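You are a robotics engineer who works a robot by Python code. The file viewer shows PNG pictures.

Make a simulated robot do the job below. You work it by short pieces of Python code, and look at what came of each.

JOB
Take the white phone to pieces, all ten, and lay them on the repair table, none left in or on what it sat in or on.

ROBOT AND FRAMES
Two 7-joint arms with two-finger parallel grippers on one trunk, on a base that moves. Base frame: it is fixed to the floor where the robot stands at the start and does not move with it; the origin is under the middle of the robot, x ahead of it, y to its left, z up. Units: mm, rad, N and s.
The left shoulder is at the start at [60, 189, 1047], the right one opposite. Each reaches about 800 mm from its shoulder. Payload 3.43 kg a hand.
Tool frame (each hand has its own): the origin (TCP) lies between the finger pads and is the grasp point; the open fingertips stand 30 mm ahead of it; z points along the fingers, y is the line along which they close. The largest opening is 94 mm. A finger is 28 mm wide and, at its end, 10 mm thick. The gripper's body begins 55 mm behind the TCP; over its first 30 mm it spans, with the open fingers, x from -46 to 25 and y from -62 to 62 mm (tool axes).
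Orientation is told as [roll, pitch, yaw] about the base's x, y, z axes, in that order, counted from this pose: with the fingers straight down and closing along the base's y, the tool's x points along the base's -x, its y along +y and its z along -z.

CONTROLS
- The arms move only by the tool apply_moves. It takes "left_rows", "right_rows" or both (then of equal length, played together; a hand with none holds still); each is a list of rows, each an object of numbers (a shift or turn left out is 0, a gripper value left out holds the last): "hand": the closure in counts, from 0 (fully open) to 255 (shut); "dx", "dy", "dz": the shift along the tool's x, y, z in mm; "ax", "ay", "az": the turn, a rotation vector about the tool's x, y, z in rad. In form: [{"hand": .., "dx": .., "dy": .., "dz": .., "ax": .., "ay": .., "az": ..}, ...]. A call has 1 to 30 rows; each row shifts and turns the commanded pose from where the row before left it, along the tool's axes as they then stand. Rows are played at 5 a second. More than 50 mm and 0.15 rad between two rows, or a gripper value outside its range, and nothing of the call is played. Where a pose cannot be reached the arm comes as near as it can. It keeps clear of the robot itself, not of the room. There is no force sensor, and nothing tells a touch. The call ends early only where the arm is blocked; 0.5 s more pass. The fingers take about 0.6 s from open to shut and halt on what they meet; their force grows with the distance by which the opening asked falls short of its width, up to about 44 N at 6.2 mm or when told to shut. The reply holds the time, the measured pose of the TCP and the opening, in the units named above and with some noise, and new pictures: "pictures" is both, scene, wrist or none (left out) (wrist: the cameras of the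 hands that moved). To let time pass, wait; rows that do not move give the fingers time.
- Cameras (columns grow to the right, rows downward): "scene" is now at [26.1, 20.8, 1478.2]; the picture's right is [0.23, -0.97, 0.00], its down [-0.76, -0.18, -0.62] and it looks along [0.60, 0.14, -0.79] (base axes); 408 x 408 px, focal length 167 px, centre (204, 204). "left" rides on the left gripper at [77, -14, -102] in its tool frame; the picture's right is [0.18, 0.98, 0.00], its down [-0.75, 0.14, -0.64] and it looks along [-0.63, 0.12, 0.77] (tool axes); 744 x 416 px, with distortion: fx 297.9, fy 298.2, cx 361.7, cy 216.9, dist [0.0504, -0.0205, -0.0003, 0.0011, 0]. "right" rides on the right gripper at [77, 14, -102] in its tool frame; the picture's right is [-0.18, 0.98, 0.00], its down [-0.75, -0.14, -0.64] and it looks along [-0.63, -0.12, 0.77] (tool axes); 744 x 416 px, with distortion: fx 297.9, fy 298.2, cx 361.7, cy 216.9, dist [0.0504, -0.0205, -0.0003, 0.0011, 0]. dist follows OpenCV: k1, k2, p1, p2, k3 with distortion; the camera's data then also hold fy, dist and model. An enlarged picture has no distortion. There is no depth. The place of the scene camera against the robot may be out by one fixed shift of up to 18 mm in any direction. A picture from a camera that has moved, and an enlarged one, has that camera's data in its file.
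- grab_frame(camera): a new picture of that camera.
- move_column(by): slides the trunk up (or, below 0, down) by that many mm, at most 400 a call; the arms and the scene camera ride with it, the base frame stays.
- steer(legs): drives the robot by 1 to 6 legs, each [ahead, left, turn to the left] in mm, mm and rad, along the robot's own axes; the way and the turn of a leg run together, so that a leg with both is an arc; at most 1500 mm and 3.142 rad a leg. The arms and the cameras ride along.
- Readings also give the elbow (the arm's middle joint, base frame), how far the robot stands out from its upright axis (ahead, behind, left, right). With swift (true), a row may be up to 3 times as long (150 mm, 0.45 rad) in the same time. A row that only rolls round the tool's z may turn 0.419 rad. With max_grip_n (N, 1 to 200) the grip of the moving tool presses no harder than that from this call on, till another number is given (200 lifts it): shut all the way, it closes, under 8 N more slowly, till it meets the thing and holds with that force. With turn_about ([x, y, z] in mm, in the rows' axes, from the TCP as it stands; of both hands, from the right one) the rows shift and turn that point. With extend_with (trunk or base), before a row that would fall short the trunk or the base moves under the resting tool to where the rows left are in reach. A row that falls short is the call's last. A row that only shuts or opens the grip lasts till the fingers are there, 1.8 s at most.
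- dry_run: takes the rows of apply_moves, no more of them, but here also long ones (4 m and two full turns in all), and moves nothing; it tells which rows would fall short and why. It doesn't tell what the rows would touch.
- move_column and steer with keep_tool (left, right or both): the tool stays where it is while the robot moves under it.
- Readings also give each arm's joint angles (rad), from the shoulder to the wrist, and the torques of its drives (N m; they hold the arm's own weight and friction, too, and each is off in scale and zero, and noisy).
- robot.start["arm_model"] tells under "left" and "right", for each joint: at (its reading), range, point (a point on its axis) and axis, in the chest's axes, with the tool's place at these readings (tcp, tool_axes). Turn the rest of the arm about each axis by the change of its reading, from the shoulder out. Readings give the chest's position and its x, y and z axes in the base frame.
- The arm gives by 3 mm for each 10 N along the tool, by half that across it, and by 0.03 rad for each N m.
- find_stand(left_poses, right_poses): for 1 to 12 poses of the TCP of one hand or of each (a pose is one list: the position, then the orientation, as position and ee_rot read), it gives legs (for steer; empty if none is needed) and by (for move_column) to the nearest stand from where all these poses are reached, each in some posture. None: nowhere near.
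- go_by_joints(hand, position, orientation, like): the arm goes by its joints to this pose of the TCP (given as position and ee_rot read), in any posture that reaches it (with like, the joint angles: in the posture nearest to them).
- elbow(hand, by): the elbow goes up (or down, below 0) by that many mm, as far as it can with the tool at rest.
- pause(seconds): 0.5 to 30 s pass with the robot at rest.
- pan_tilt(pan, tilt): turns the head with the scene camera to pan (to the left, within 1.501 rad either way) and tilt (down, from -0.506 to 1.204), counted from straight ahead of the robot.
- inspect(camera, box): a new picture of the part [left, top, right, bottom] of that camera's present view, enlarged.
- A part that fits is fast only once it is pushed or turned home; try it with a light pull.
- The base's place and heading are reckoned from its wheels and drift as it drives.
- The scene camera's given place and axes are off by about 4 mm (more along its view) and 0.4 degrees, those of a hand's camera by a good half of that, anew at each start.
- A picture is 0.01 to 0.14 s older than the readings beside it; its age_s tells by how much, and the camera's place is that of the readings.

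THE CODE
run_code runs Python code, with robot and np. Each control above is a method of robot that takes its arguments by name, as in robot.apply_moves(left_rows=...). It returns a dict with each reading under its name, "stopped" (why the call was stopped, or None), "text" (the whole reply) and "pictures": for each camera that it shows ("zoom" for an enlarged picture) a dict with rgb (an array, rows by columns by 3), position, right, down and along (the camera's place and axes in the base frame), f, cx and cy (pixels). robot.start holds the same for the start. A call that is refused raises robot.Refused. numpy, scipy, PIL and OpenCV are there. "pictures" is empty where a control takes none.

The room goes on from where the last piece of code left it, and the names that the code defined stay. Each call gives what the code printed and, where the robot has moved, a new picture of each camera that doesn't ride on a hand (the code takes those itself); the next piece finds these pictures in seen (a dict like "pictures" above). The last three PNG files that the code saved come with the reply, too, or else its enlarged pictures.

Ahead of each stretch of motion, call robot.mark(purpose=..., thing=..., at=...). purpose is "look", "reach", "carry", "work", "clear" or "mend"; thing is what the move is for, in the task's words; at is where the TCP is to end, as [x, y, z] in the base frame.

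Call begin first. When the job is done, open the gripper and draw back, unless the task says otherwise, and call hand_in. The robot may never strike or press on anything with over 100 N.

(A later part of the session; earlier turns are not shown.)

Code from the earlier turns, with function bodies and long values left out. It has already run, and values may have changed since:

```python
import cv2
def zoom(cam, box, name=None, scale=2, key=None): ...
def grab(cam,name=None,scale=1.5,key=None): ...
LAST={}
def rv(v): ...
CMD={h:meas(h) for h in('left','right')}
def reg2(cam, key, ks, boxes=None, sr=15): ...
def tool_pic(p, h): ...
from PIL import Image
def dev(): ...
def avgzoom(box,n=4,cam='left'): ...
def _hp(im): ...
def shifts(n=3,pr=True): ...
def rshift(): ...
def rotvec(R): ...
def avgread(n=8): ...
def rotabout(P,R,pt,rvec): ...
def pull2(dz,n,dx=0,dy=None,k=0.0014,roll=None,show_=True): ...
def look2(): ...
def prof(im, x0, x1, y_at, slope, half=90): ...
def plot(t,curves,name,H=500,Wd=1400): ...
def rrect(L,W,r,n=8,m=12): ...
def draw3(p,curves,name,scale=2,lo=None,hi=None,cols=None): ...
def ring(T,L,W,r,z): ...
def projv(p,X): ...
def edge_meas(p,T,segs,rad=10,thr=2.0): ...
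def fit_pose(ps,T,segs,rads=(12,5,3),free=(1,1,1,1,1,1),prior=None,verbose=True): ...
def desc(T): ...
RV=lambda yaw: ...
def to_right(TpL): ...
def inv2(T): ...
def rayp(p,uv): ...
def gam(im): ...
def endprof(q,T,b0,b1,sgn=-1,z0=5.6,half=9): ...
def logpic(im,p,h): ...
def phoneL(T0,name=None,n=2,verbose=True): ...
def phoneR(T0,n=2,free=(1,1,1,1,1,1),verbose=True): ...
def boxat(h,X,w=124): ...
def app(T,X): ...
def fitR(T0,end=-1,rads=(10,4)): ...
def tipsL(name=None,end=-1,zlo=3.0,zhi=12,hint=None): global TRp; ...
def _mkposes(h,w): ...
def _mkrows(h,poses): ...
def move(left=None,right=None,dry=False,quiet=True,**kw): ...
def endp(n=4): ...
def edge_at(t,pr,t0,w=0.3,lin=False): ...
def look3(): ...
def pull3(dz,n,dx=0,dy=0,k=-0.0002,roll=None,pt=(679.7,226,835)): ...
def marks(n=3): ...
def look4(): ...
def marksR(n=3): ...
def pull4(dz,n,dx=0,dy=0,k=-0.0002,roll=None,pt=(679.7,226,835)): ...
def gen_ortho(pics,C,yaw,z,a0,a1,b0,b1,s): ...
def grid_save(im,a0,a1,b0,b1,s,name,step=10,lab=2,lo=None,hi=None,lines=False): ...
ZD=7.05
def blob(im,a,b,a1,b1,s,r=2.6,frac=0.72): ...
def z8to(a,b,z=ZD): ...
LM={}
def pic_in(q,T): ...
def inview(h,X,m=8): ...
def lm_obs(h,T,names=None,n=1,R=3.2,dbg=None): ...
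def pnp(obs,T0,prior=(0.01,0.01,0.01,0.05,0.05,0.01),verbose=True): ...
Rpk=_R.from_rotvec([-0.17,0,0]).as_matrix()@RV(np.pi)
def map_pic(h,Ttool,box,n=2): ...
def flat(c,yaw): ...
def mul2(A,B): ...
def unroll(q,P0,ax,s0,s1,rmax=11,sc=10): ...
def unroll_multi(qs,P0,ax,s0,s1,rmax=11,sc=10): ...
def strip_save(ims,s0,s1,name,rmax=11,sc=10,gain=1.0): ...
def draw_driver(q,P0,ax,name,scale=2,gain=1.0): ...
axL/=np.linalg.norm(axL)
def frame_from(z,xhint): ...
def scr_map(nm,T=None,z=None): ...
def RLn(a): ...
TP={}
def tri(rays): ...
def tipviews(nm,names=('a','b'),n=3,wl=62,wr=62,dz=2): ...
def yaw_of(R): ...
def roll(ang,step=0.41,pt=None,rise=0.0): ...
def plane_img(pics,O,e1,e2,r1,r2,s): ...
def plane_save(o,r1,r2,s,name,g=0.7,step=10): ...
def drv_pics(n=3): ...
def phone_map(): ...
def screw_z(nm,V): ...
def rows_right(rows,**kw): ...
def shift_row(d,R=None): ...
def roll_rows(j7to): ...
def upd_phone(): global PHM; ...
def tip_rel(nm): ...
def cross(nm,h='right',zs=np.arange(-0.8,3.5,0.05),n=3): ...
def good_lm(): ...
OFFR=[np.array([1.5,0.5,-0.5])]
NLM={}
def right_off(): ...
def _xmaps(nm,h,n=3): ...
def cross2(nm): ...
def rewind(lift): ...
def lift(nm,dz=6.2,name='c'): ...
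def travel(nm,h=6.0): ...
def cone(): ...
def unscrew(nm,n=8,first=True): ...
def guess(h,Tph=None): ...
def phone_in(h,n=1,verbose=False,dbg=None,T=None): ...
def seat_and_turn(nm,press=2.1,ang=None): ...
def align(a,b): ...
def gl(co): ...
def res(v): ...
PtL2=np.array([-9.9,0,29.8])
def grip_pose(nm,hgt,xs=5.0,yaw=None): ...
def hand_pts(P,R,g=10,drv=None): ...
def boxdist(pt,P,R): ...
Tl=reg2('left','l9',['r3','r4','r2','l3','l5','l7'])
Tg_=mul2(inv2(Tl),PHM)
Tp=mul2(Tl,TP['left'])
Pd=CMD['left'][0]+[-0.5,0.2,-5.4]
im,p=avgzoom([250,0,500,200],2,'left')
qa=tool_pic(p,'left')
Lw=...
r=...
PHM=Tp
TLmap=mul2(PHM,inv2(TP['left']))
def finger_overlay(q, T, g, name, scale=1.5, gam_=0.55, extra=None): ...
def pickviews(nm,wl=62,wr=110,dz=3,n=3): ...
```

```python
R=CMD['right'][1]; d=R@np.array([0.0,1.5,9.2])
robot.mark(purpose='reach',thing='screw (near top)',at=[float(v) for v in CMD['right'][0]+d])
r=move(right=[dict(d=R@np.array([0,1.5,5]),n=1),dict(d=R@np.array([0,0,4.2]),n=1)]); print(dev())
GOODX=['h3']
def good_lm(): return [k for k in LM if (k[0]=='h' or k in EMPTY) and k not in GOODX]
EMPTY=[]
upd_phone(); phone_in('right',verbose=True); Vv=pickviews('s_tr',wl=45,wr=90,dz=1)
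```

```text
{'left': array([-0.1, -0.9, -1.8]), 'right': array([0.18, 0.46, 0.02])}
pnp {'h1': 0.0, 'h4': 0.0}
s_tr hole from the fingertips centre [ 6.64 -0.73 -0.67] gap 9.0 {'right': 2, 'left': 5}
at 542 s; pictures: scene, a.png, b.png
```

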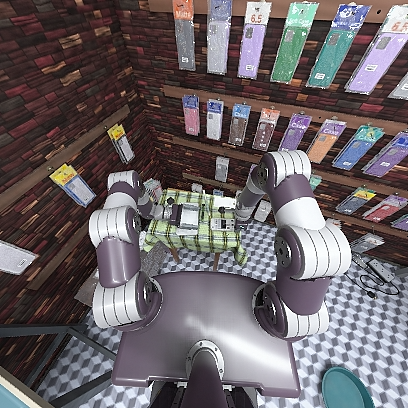

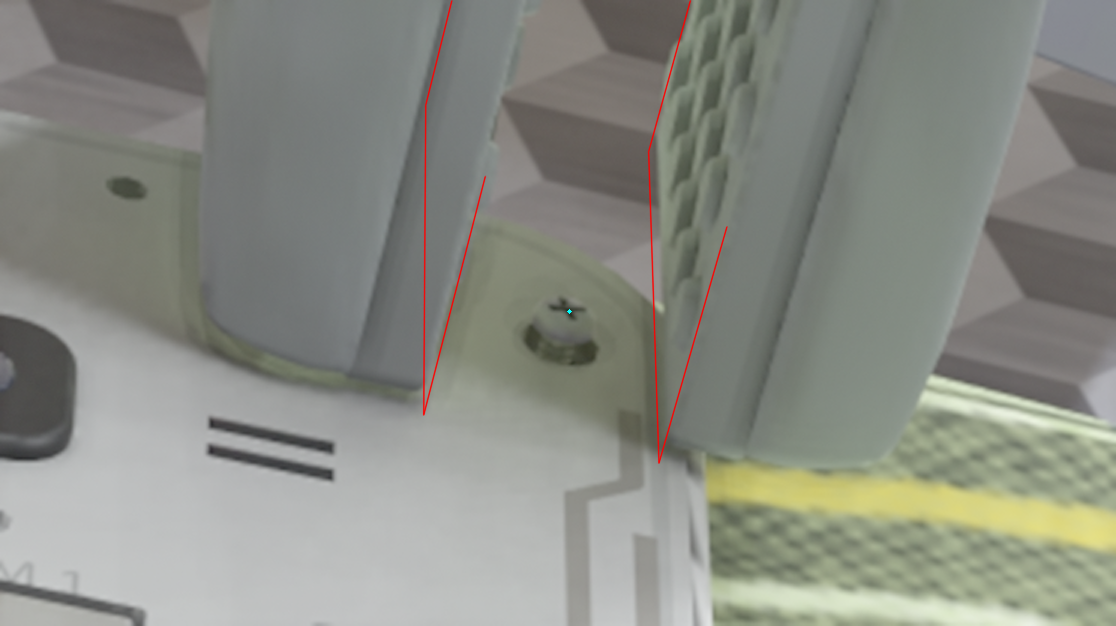

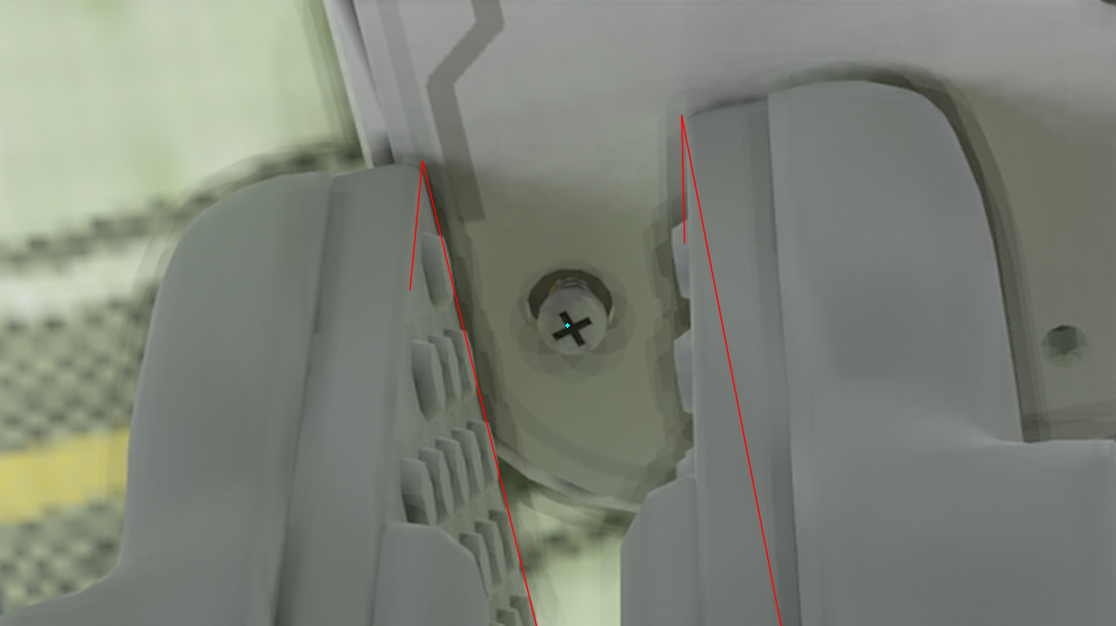

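```python
R=CMD['right'][1]
r=move(right=[dict(d=R@np.array([0,-0.4,0.8]),n=1),dict(gap=1.1,n=3)]); print(dev(),LAST['right_finger_gap'])
upd_phone(); phone_in('right'); Vv=pickviews('s_tr',wl=45,wr=90,dz=1)
import shutil; shutil.copy('a.png','c.png')
robot.mark(purpose='carry',thing='screw (near top)',at=[float(v) for v in CMD['right'][0]+[0,0,10]])
if LAST['right_finger_gap']>1.4:
    r=move(right=[dict(d=[0,0,4],n=2),dict(d=[0,0,6],n=1)]); print(dev(),LAST['right_finger_gap'])
    upd_phone(); phone_in('right'); Vv=pickviews('s_tr',wl=55,wr=90,dz=5)
```

```text
{'left': array([-0.1, -0.8, -1.8]), 'right': array([-0.62,  0.56,  3.22])} 0.2
s_tr hole from the fingertips centre [ 6.74 -0.45 -0.8 ] gap 0.2 {'right': 3, 'left': 4}
at 544 s; pictures: scene, a.png, b.png, c.png
```

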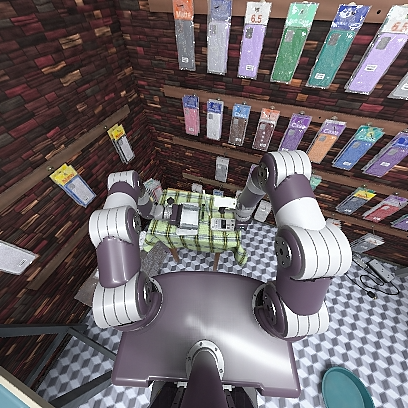

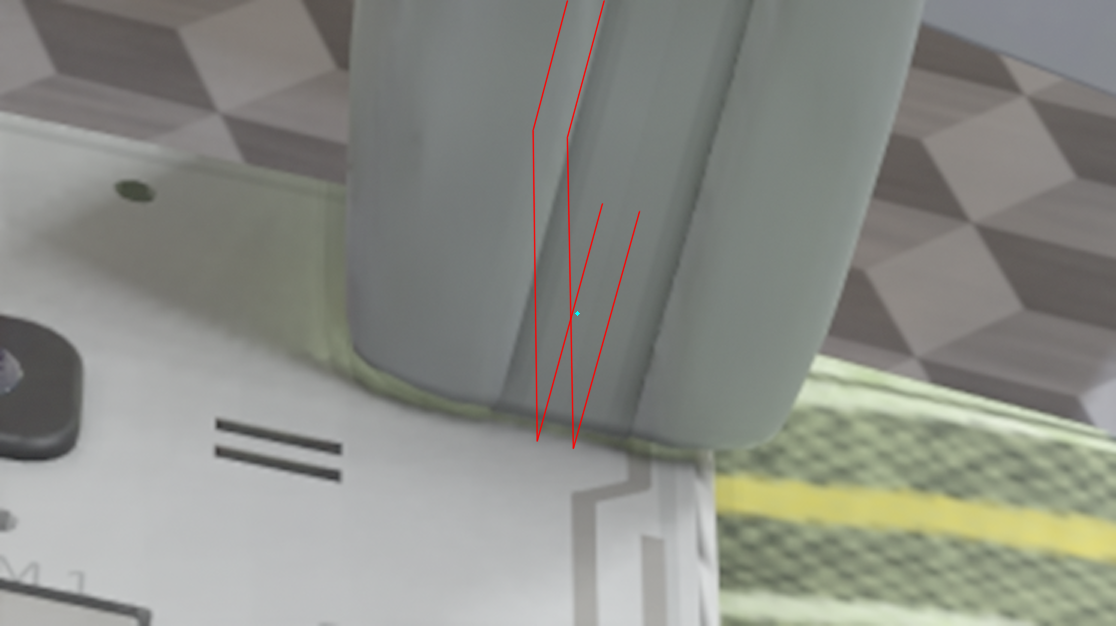

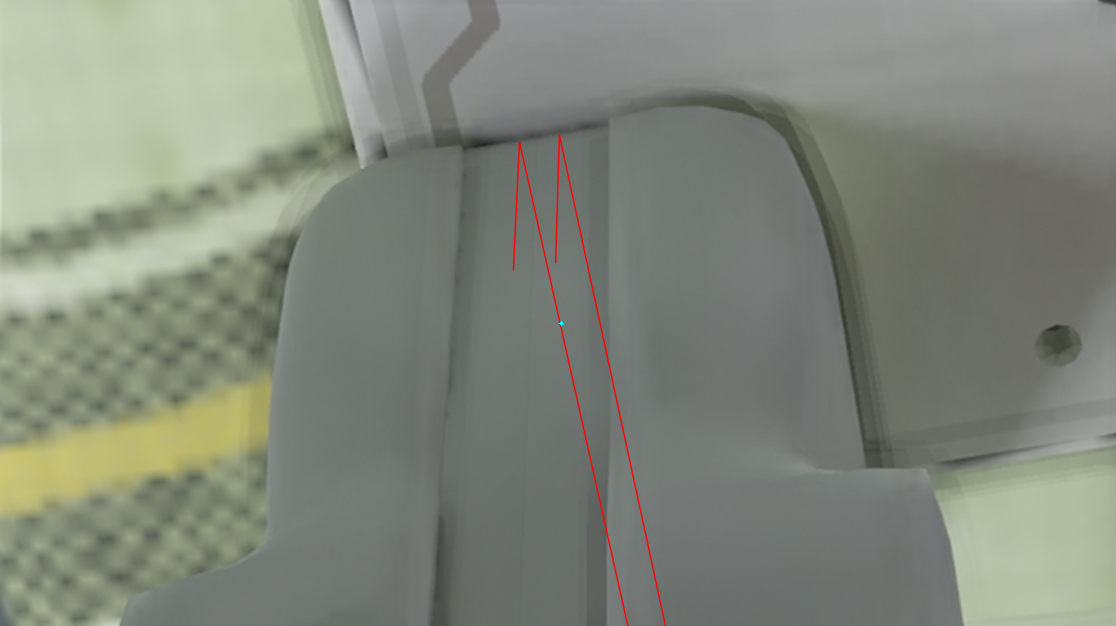

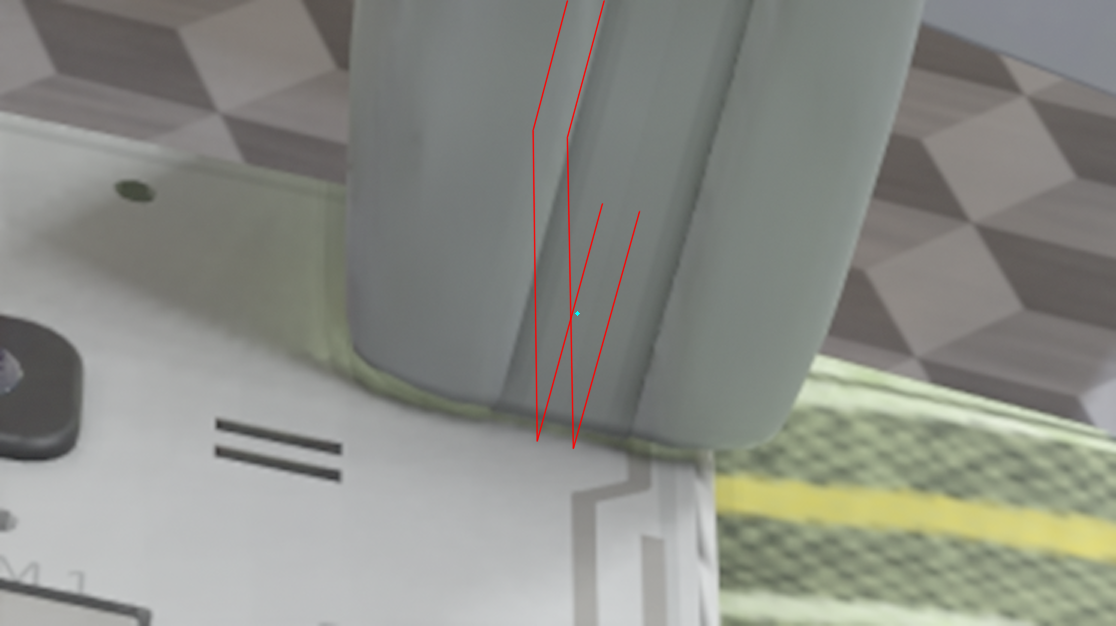

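```python
r=move(right=[dict(d=[0,0,4],n=2),dict(d=[0,0,7],n=1)]); print(dev(),LAST['right_finger_gap'])
upd_phone(); phone_in('right'); Vv=pickviews('s_tr',wl=55,wr=90,dz=5)
```

```text
{'left': array([ 0.1, -0.9, -1.9]), 'right': array([-1.02, -0.74,  1.02])} 0.2
s_tr hole from the fingertips centre [ 6.62 -0.64  8.36] gap 0.2 {'right': 3, 'left': 5}
at 545 s; pictures: scene, a.png, b.png
```

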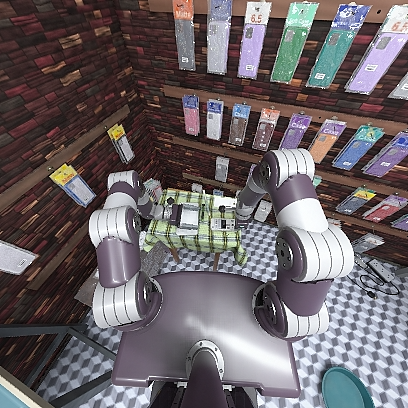

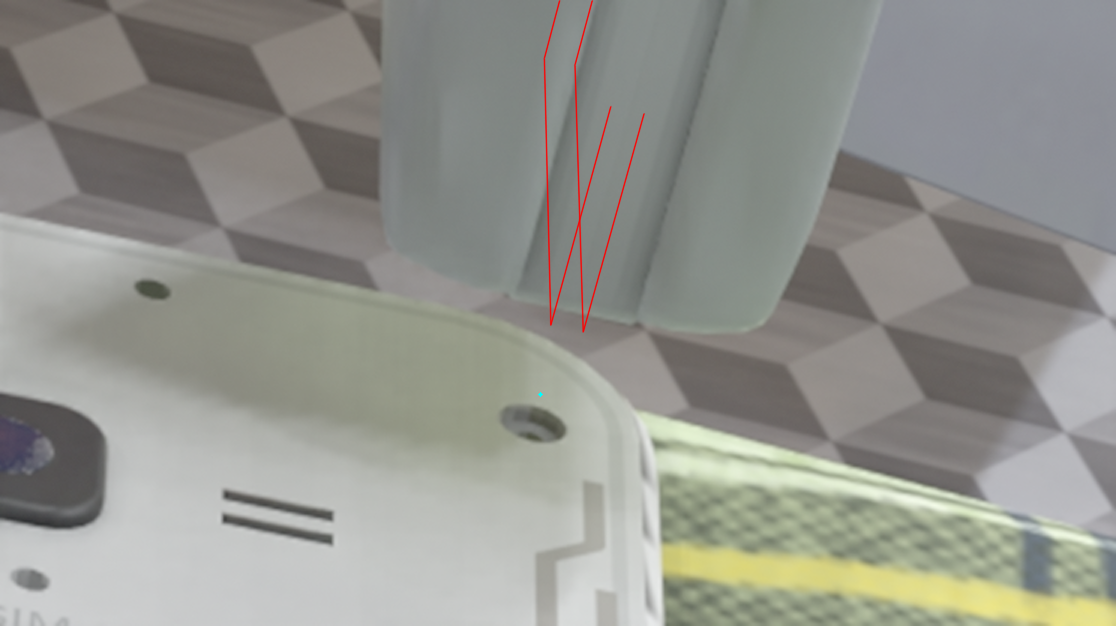

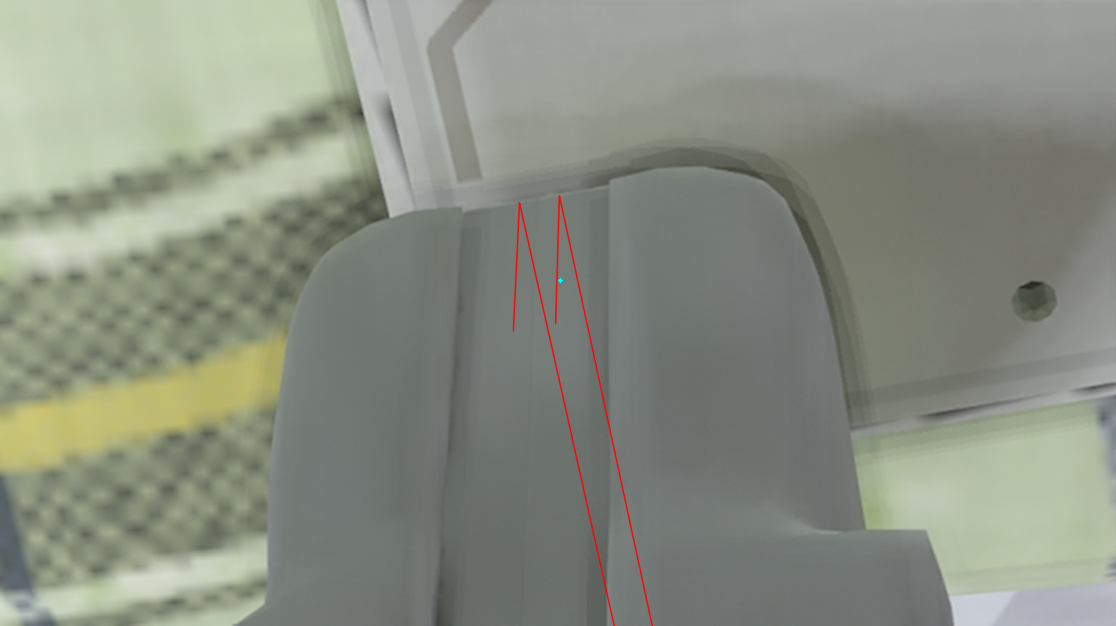

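```python
im,p=avgzoom(boxat('left',app(TP['left'],np.r_[LM['s_tr'],ZD+8]),w=40),8,'left'); Image.fromarray(np.clip(255*(im/255)**0.6,0,255).astype(np.uint8)).resize((1116,626),Image.BICUBIC).save('a.png')
im,p=avgzoom([260,40,490,200],3,'left'); Image.fromarray(np.clip(im,0,255).astype(np.uint8)).resize((1488,834),Image.BICUBIC).save('b.png')
pr=grab('right','c',1.5)
```

```text
at 545 s; pictures: a.png, b.png, c.png
```

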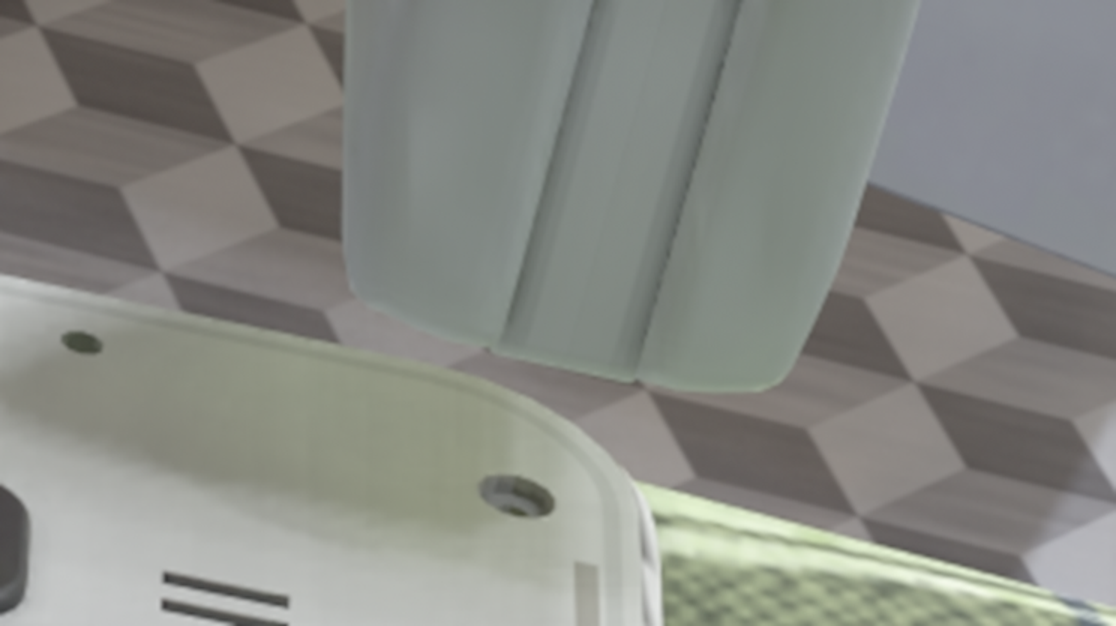

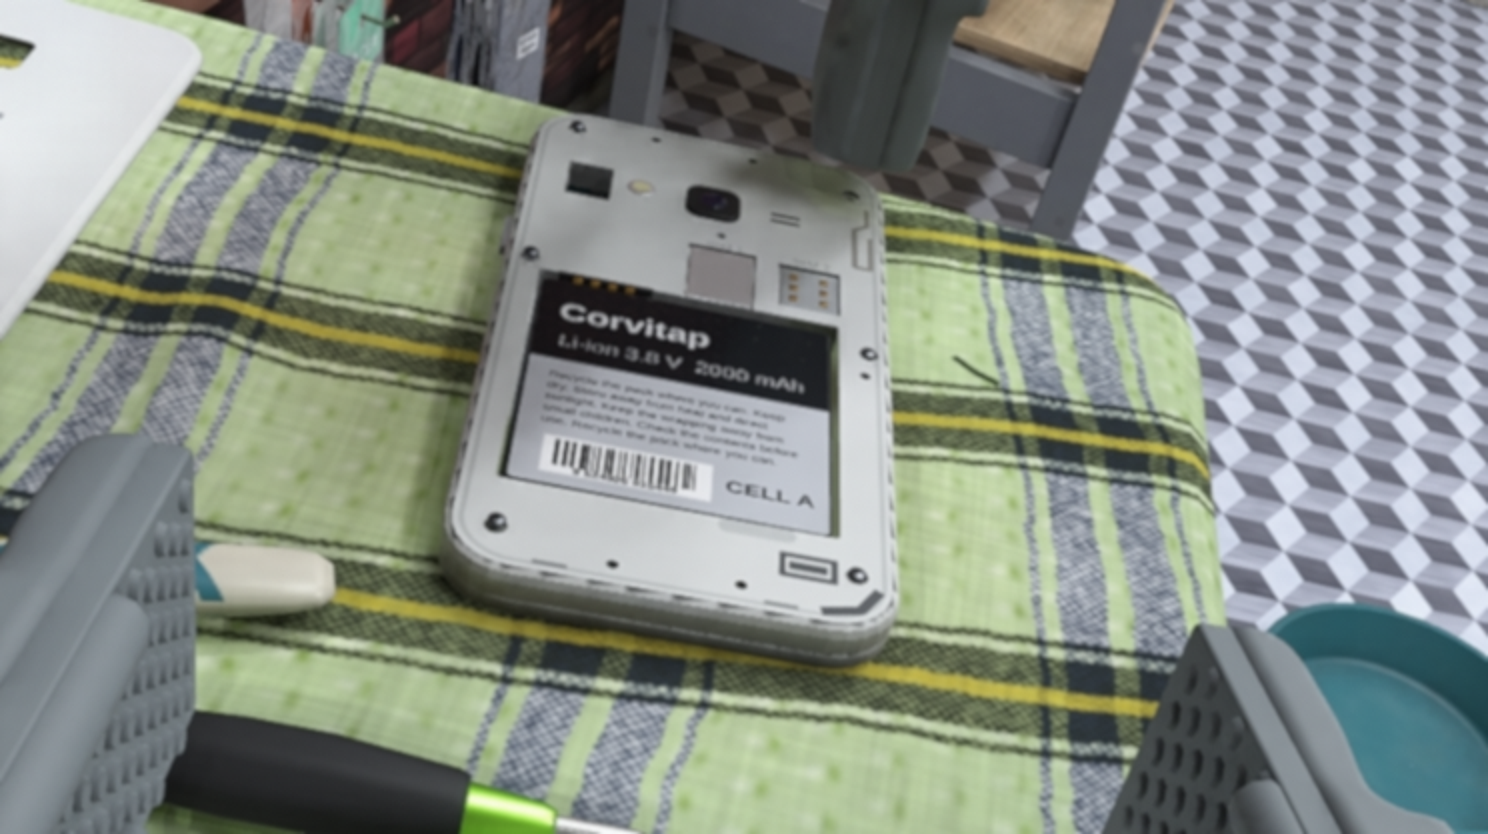

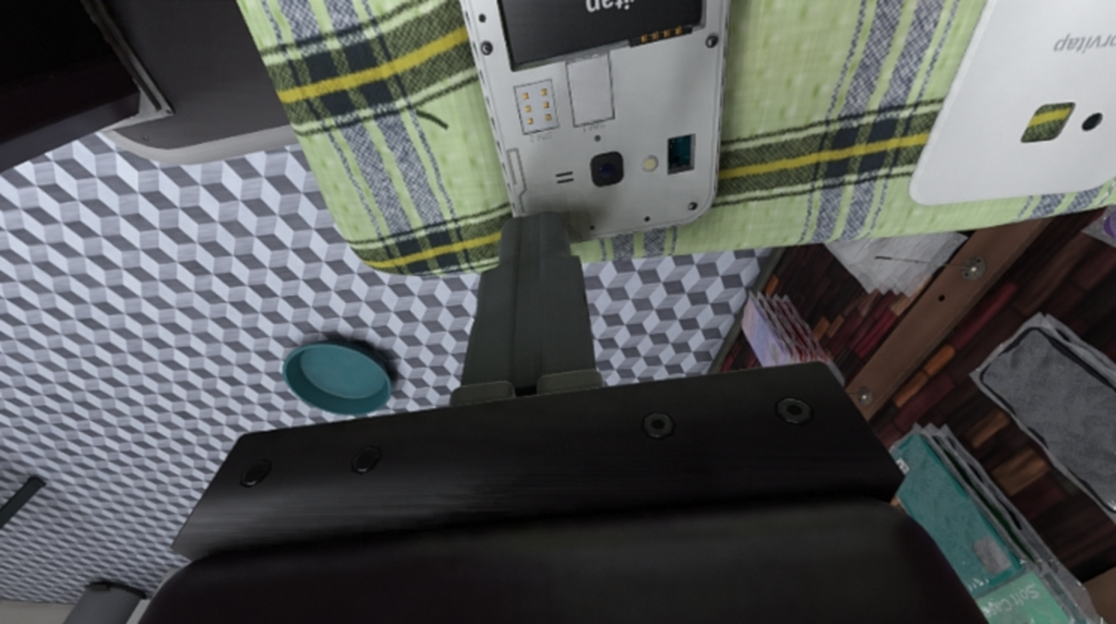

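```python
EMPTY.append('s_tr')
SPOT=[(740,90),(740,76),(740,62),(740,48),(740,34),(740,20)]
def carry_rows(k,z=765.3,xs=6.7):
    P,R=CMD['right']; Pn=np.r_[np.array(SPOT[k])-(R@np.array([xs,0,0]))[:2]-OFFR[0][:2],z]
    mid=P+(Pn-P)*0.75; mid[2]=P[2]+1
    return [dict(p=mid,step=30),dict(p=Pn+[0,0,5],n=1),dict(p=Pn,n=1)],Pn
Wc,Pn=carry_rows(0)
robot.mark(purpose='carry',thing='screw (near top)',at=[float(v) for v in Pn])
r=move(right=Wc); print(dev(),LAST['right_finger_gap'])
def right_true():
    P,R=CMD['right']; return (P+OFFR[0]-R@np.array([-1.5,-0.3,0]),rv([0.003,0.007,0.001])@R)
def spotviews(k,names=('a','b'),wl=55,wr=90,dz=2,T=None):
    T=right_true() if T is None else T; S_=np.r_[SPOT[k],729.3+dz]; out={}
    for h,Tt,w,name in (('left',TLmap,wl,names[0]),('right',T,wr,names[1])):
        q=map_pic(h,Tt,boxat(h,app(inv2(Tt),S_),w=w),3); out[h]=q
        if name: finger_overlay(q,inv2(T),LAST['right_finger_gap']+1.4,name,gam_=0.7,extra=[np.r_[SPOT[k],729.3]])
    return out
OFFR[0]=np.array([0.3,-0.8,1.4])
Vs=spotviews(0); print(np.round(app(right_true(),[0,0,32.5]),1))
```

```text
{'left': array([-0.1, -0.7, -1.8]), 'right': array([-1.09, -1.  ,  1.9 ])} 0.2
[739.7  84.3 734.2]
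at 547 s; pictures: scene, a.png, b.png
```

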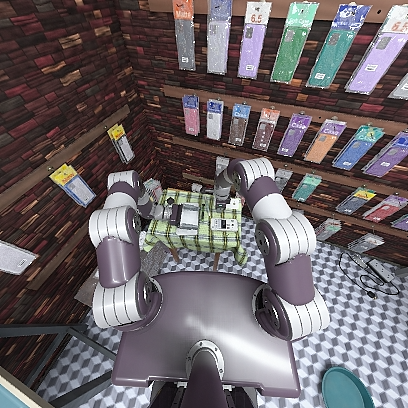

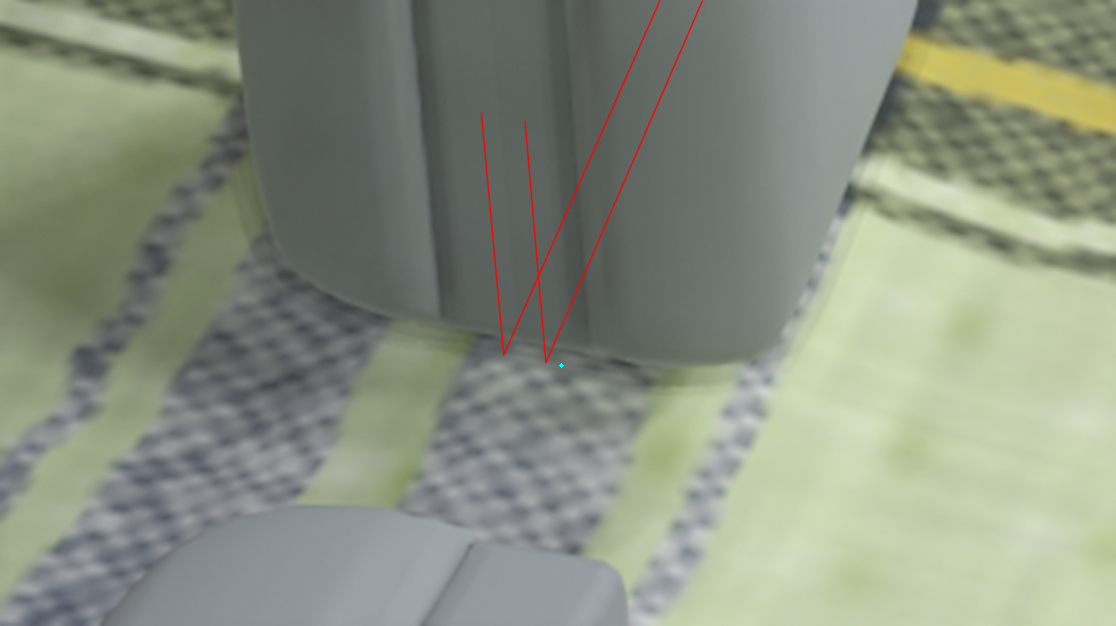

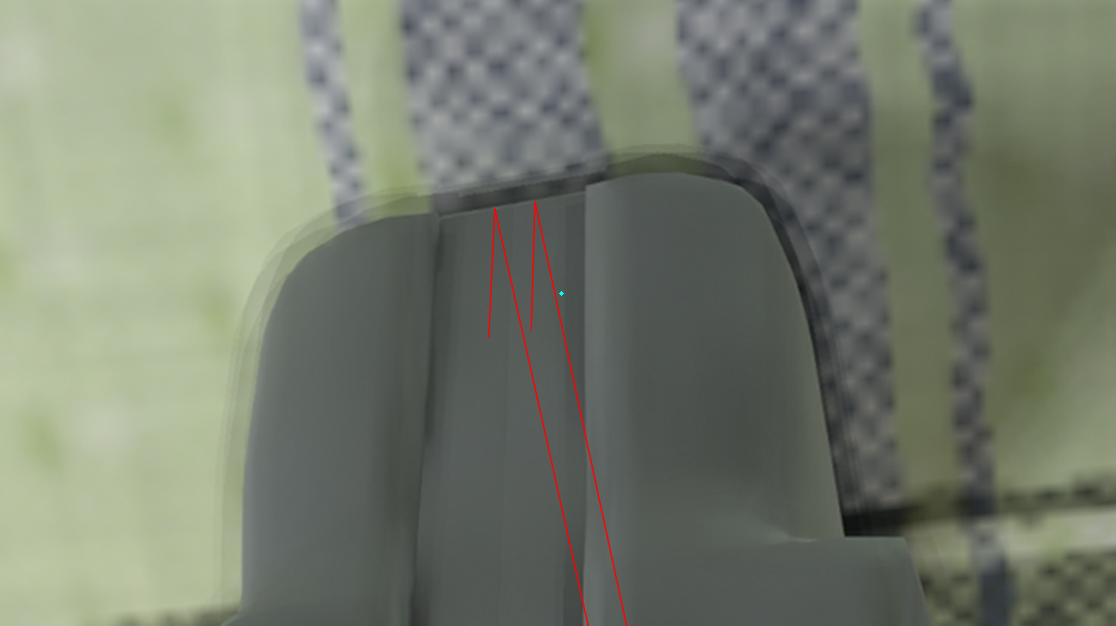

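```python
r=move(right=[dict(d=[0,0,-1.5],n=1),dict(n=1),dict(gap=7,n=3)]); print(dev(),LAST['right_finger_gap'])
Vs=spotviews(0)
```

```text
{'left': array([ 0. , -0.7, -1.9]), 'right': array([-0.09, -0.2 ,  0.6 ])} 8.0
at 548 s; pictures: scene, a.png, b.png
```

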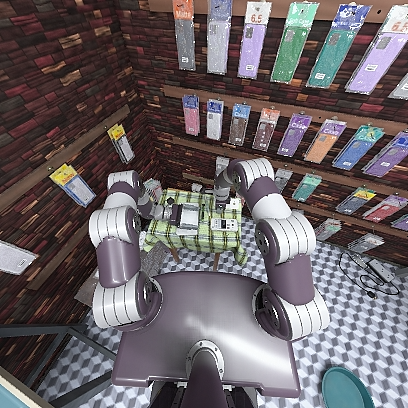

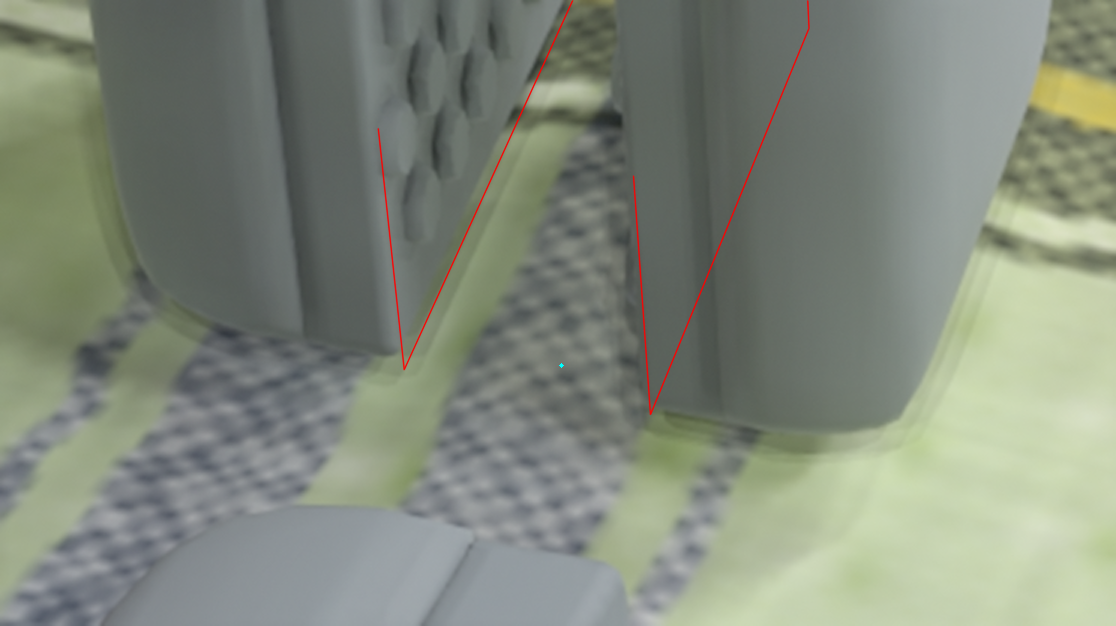

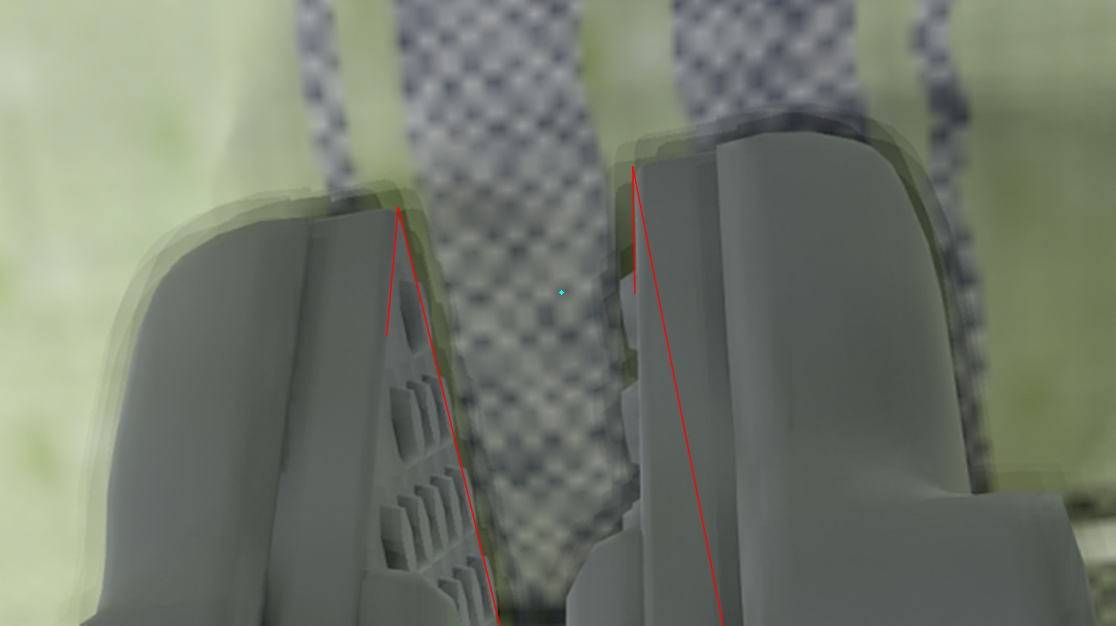

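```python
imP=im.copy()
imN,p=avgzoom([260,40,490,200],3,'left'); Image.fromarray(np.clip(imN,0,255).astype(np.uint8)).resize((1488,834),Image.BICUBIC).save('a.png')
upd_phone()
im2,p=avgzoom(boxat('left',app(TP['left'],np.r_[LM['s_tr'],ZD]),w=62),8,'left'); Image.fromarray(np.clip(255*(im2/255)**0.7,0,255).astype(np.uint8)).resize((1116,626),Image.BICUBIC).save('b.png')
pr=grab('right','c',1.5)
```

```text
at 548 s; pictures: a.png, b.png, c.png
```

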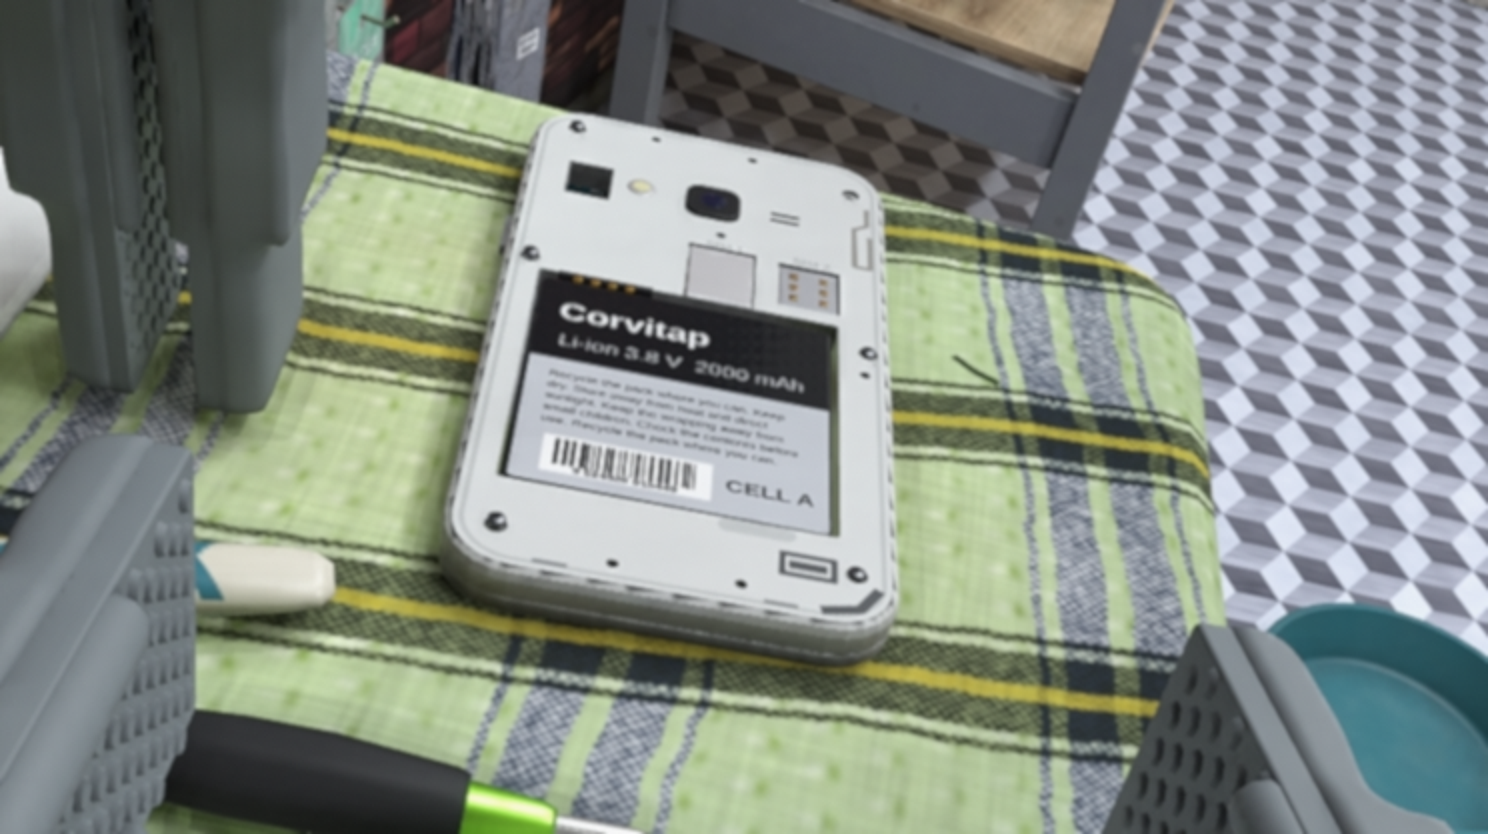

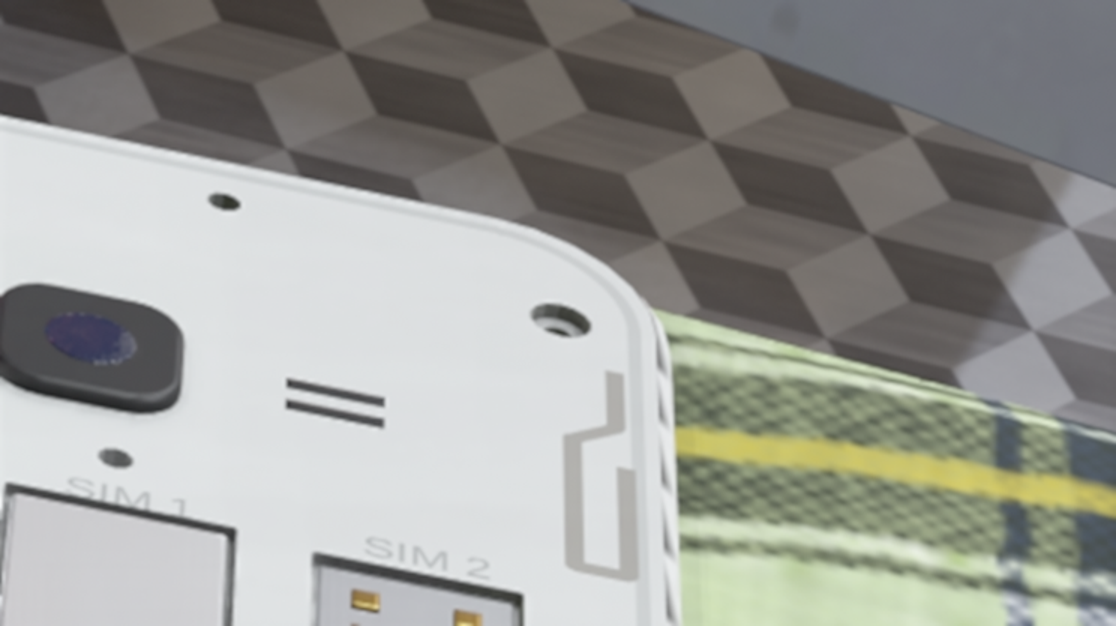

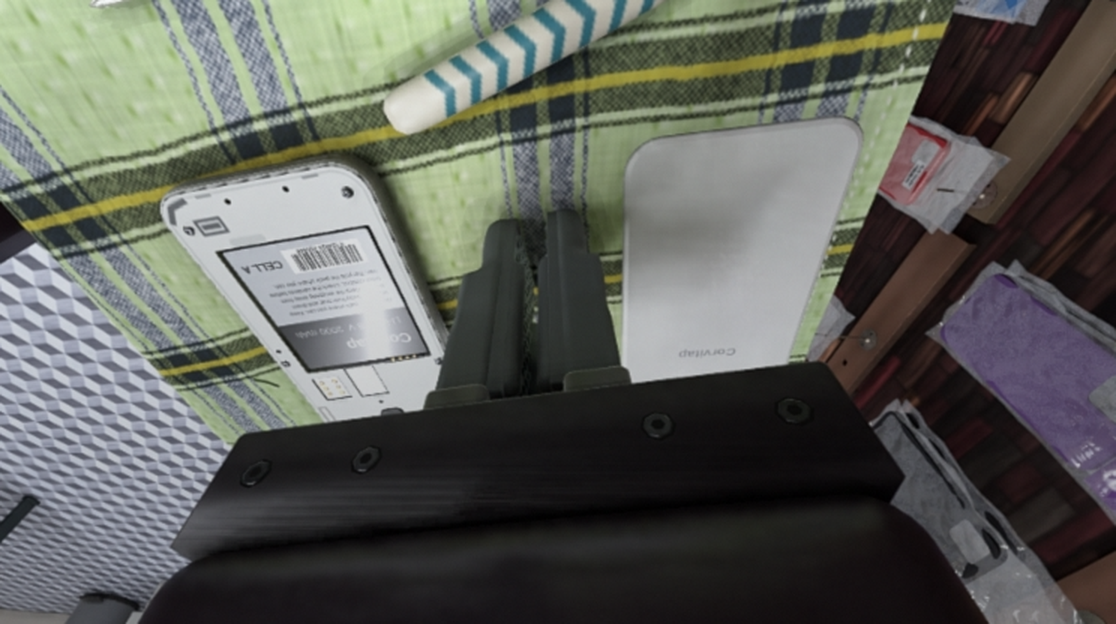

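```python
robot.mark(purpose='clear',thing='screw (near top)',at=[float(v) for v in CMD['right'][0]+[0,0,22]])
r=move(right=[dict(d=[0,0,22],n=2)]); print(dev(),LAST['right_finger_gap'])
im,p=avgzoom([170,30,390,154],3,'left'); Image.fromarray(np.clip(im,0,255).astype(np.uint8)).resize((1488,834),Image.BICUBIC).save('a.png')
im,p=avgzoom([240,70,480,205],3,'right'); Image.fromarray(np.clip(255*(im/255)**0.7,0,255).astype(np.uint8)).resize((1488,834),Image.BICUBIC).save('b.png')
```

```text
{'left': array([ 0. , -0.7, -1.9]), 'right': array([0.21, 0.8 , 1.9 ])} 8.0
at 549 s; pictures: scene, a.png, b.png
```

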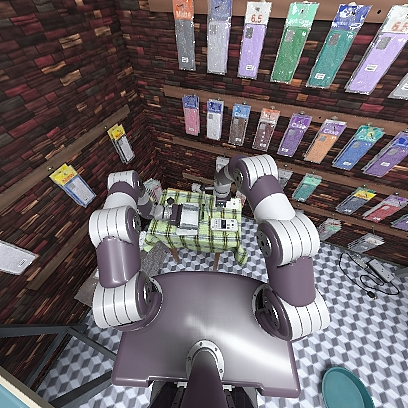

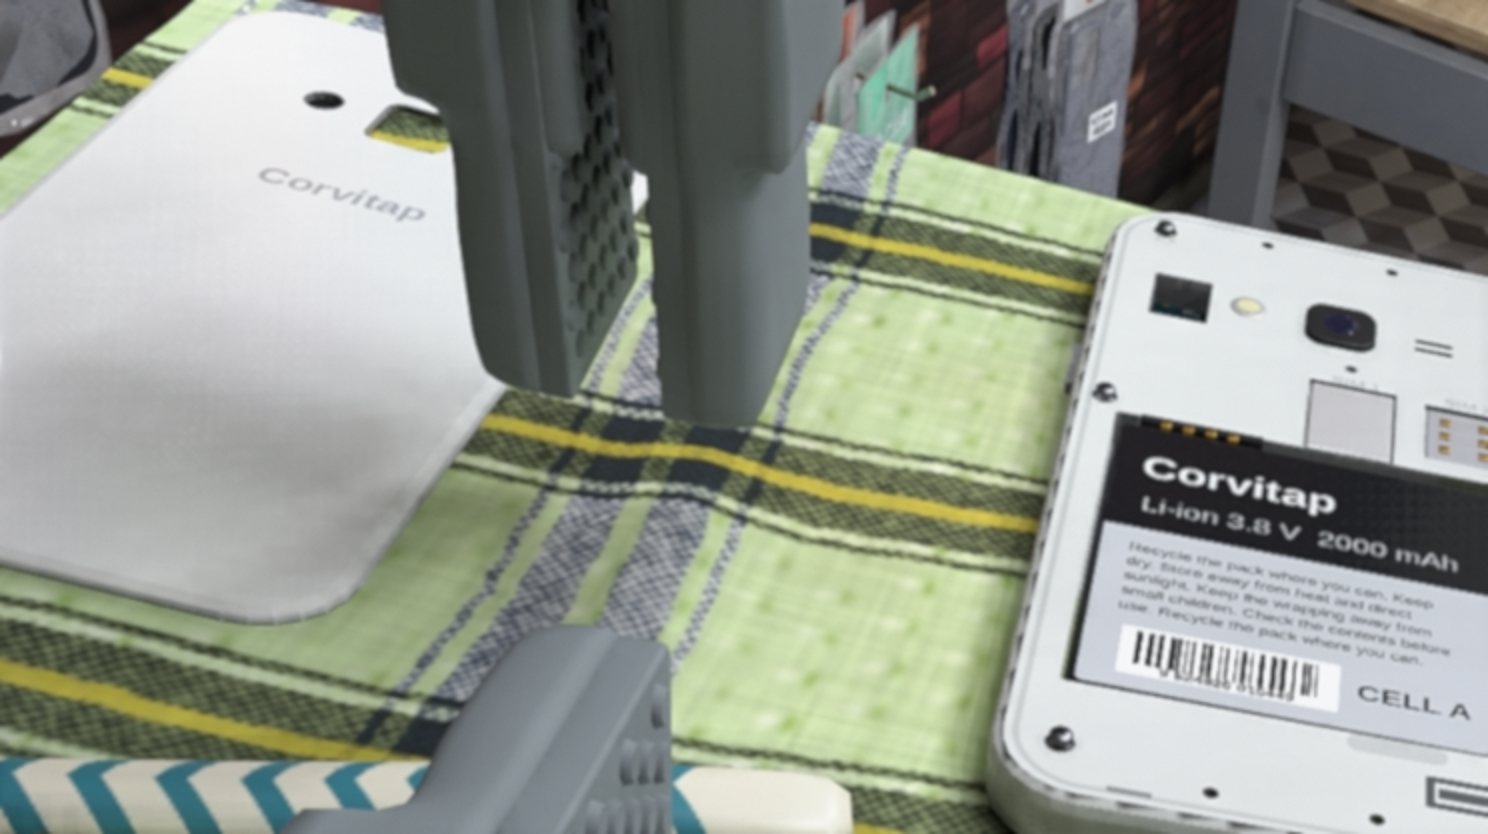

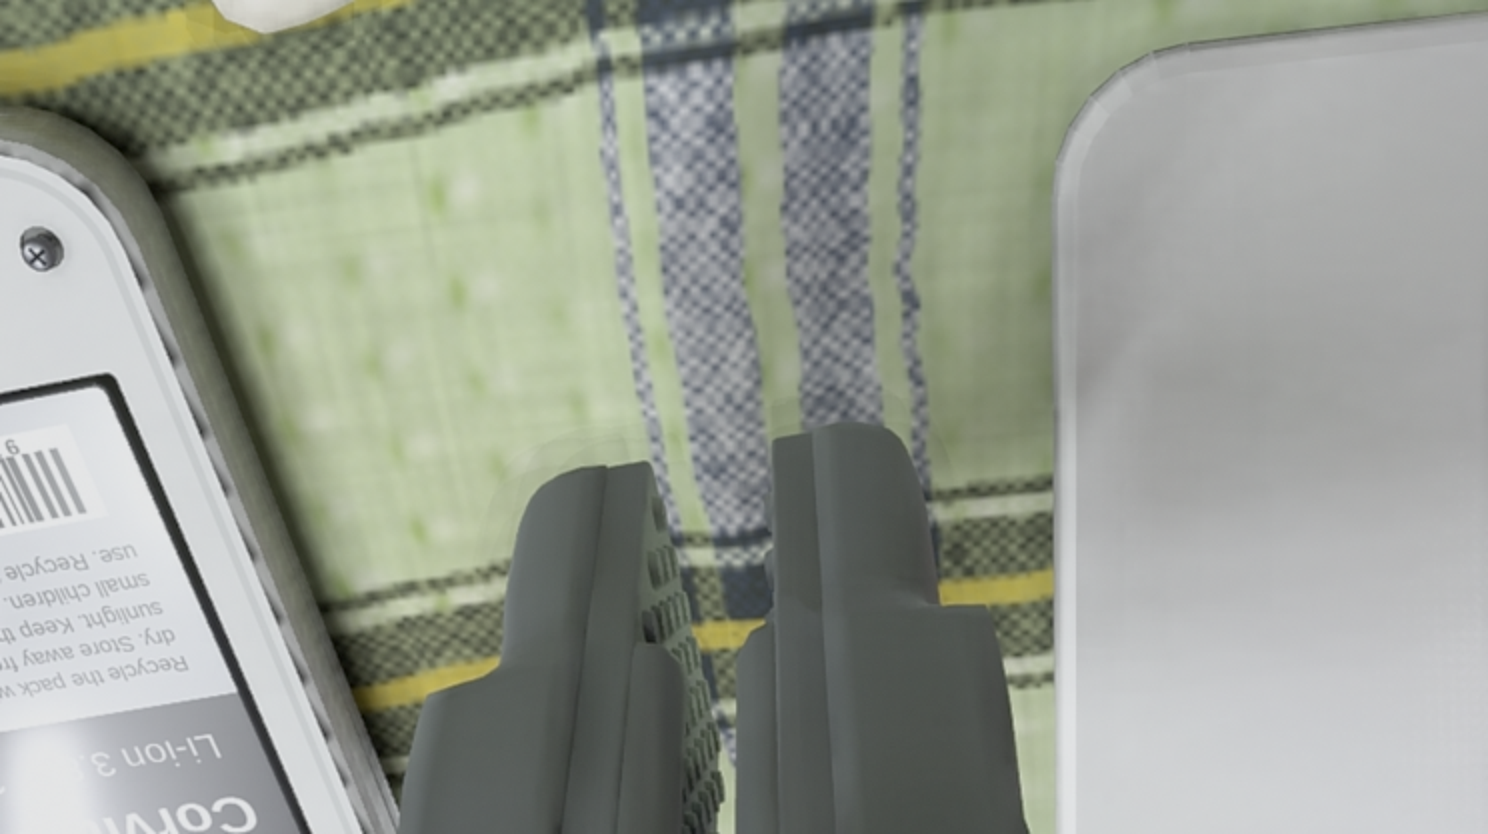

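```python
Tr=reg2('right','r15',['r3','r4','r2','l3','l5','l7']); print(np.round(Tr[0],2),np.round(right_true()[0],2))
def tiles_map(h,Tt,pts,w=124,n=3):
    return [map_pic(h,Tt,boxat(h,app(inv2(Tt),np.array(X_,float)),w=w),n) for X_ in pts]
pts=[(x,y,730) for x in (720,755) for y in (60,80,100,120)]
tr=tiles_map('right',Tr,pts); tl=tiles_map('left',TLmap,pts,w=90)
def sweep(A_,B_,x0,x1,y0,y1,zs,s=6,win=15):
    sc=[]
    for z in zs:
        a=plane_img(A_,[0,0,z],[0,1,0],[1,0,0],(y0,y1),(x0,x1),s).mean(2); b=plane_img(B_,[0,0,z],[0,1,0],[1,0,0],(y0,y1),(x0,x1),s).mean(2)
        a=cv2.GaussianBlur(a,(0,0),1.5); b=cv2.GaussianBlur(b,(0,0),1.0); f=lambda u: cv2.GaussianBlur(u,(0,0),win)
        a=a-f(a); b=b-f(b); sc.append(f(a*b)/np.sqrt(f(a*a)*f(b*b)+1))
    sc=np.array(sc); return zs[sc.argmax(0)],sc.max(0)
zs=np.arange(726,734,0.25); Zm,Cm=sweep(tr,tl,700,775,55,125,zs)
print('cols y=60..120'); 
for x in range(705,775,5): print(x,[(float(Zm[(x-700)*6,(y-55)*6]) if Cm[(x-700)*6,(y-55)*6]>0.55 else None) for y in range(60,125,10)])
o=plane_img(tr,[0,0,730],[0,1,0],[1,0,0],(50,130),(700,775),12); plane_save(o,(50,130),(700,775),12,'a')
```

```text
r15 n 244 med 0.109 d [2.0839, 0.3312, -0.8094, 0.0036, -0.0014, 0.0002]
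[740.2   83.46 786.29] [739.92  84.2  787.2 ]
cols y=60..120
705 [None, 728.75, 728.75, 728.75, 728.5, 728.5, 728.5]
710 [None, 728.75, 728.75, 728.75, 728.5, 728.5, 728.75]
715 [None, None, None, 728.5, 728.5, 728.5, None]
720 [None, None, None, 728.75, 728.5, 728.5, None]
725 [None, None, None, 728.75, 728.75, 728.5, None]
730 [None, None, None, 729.5, 729.25, None, 728.75]
735 [730.0, 730.75, 731.0, 730.25, 729.5, None, None]
740 [None, 731.25, None, 730.5, 730.0, None, None]
745 [None, None, None, 730.0, 729.75, None, None]
750 [None, None, None, 729.25, 729.0, None, None]
755 [None, 728.75, None, 728.75, 728.75, 728.75, 728.75]
760 [728.5, 728.75, 729.0, 728.75, 728.5, 728.5, 728.5]
765 [728.75, 728.75, 729.0, 728.75, 728.75, 728.5, 728.5]
770 [729.0, 729.0, 729.25, 729.0, 729.0, 728.75, 728.5]
at 549 s; pictures: a.png
```

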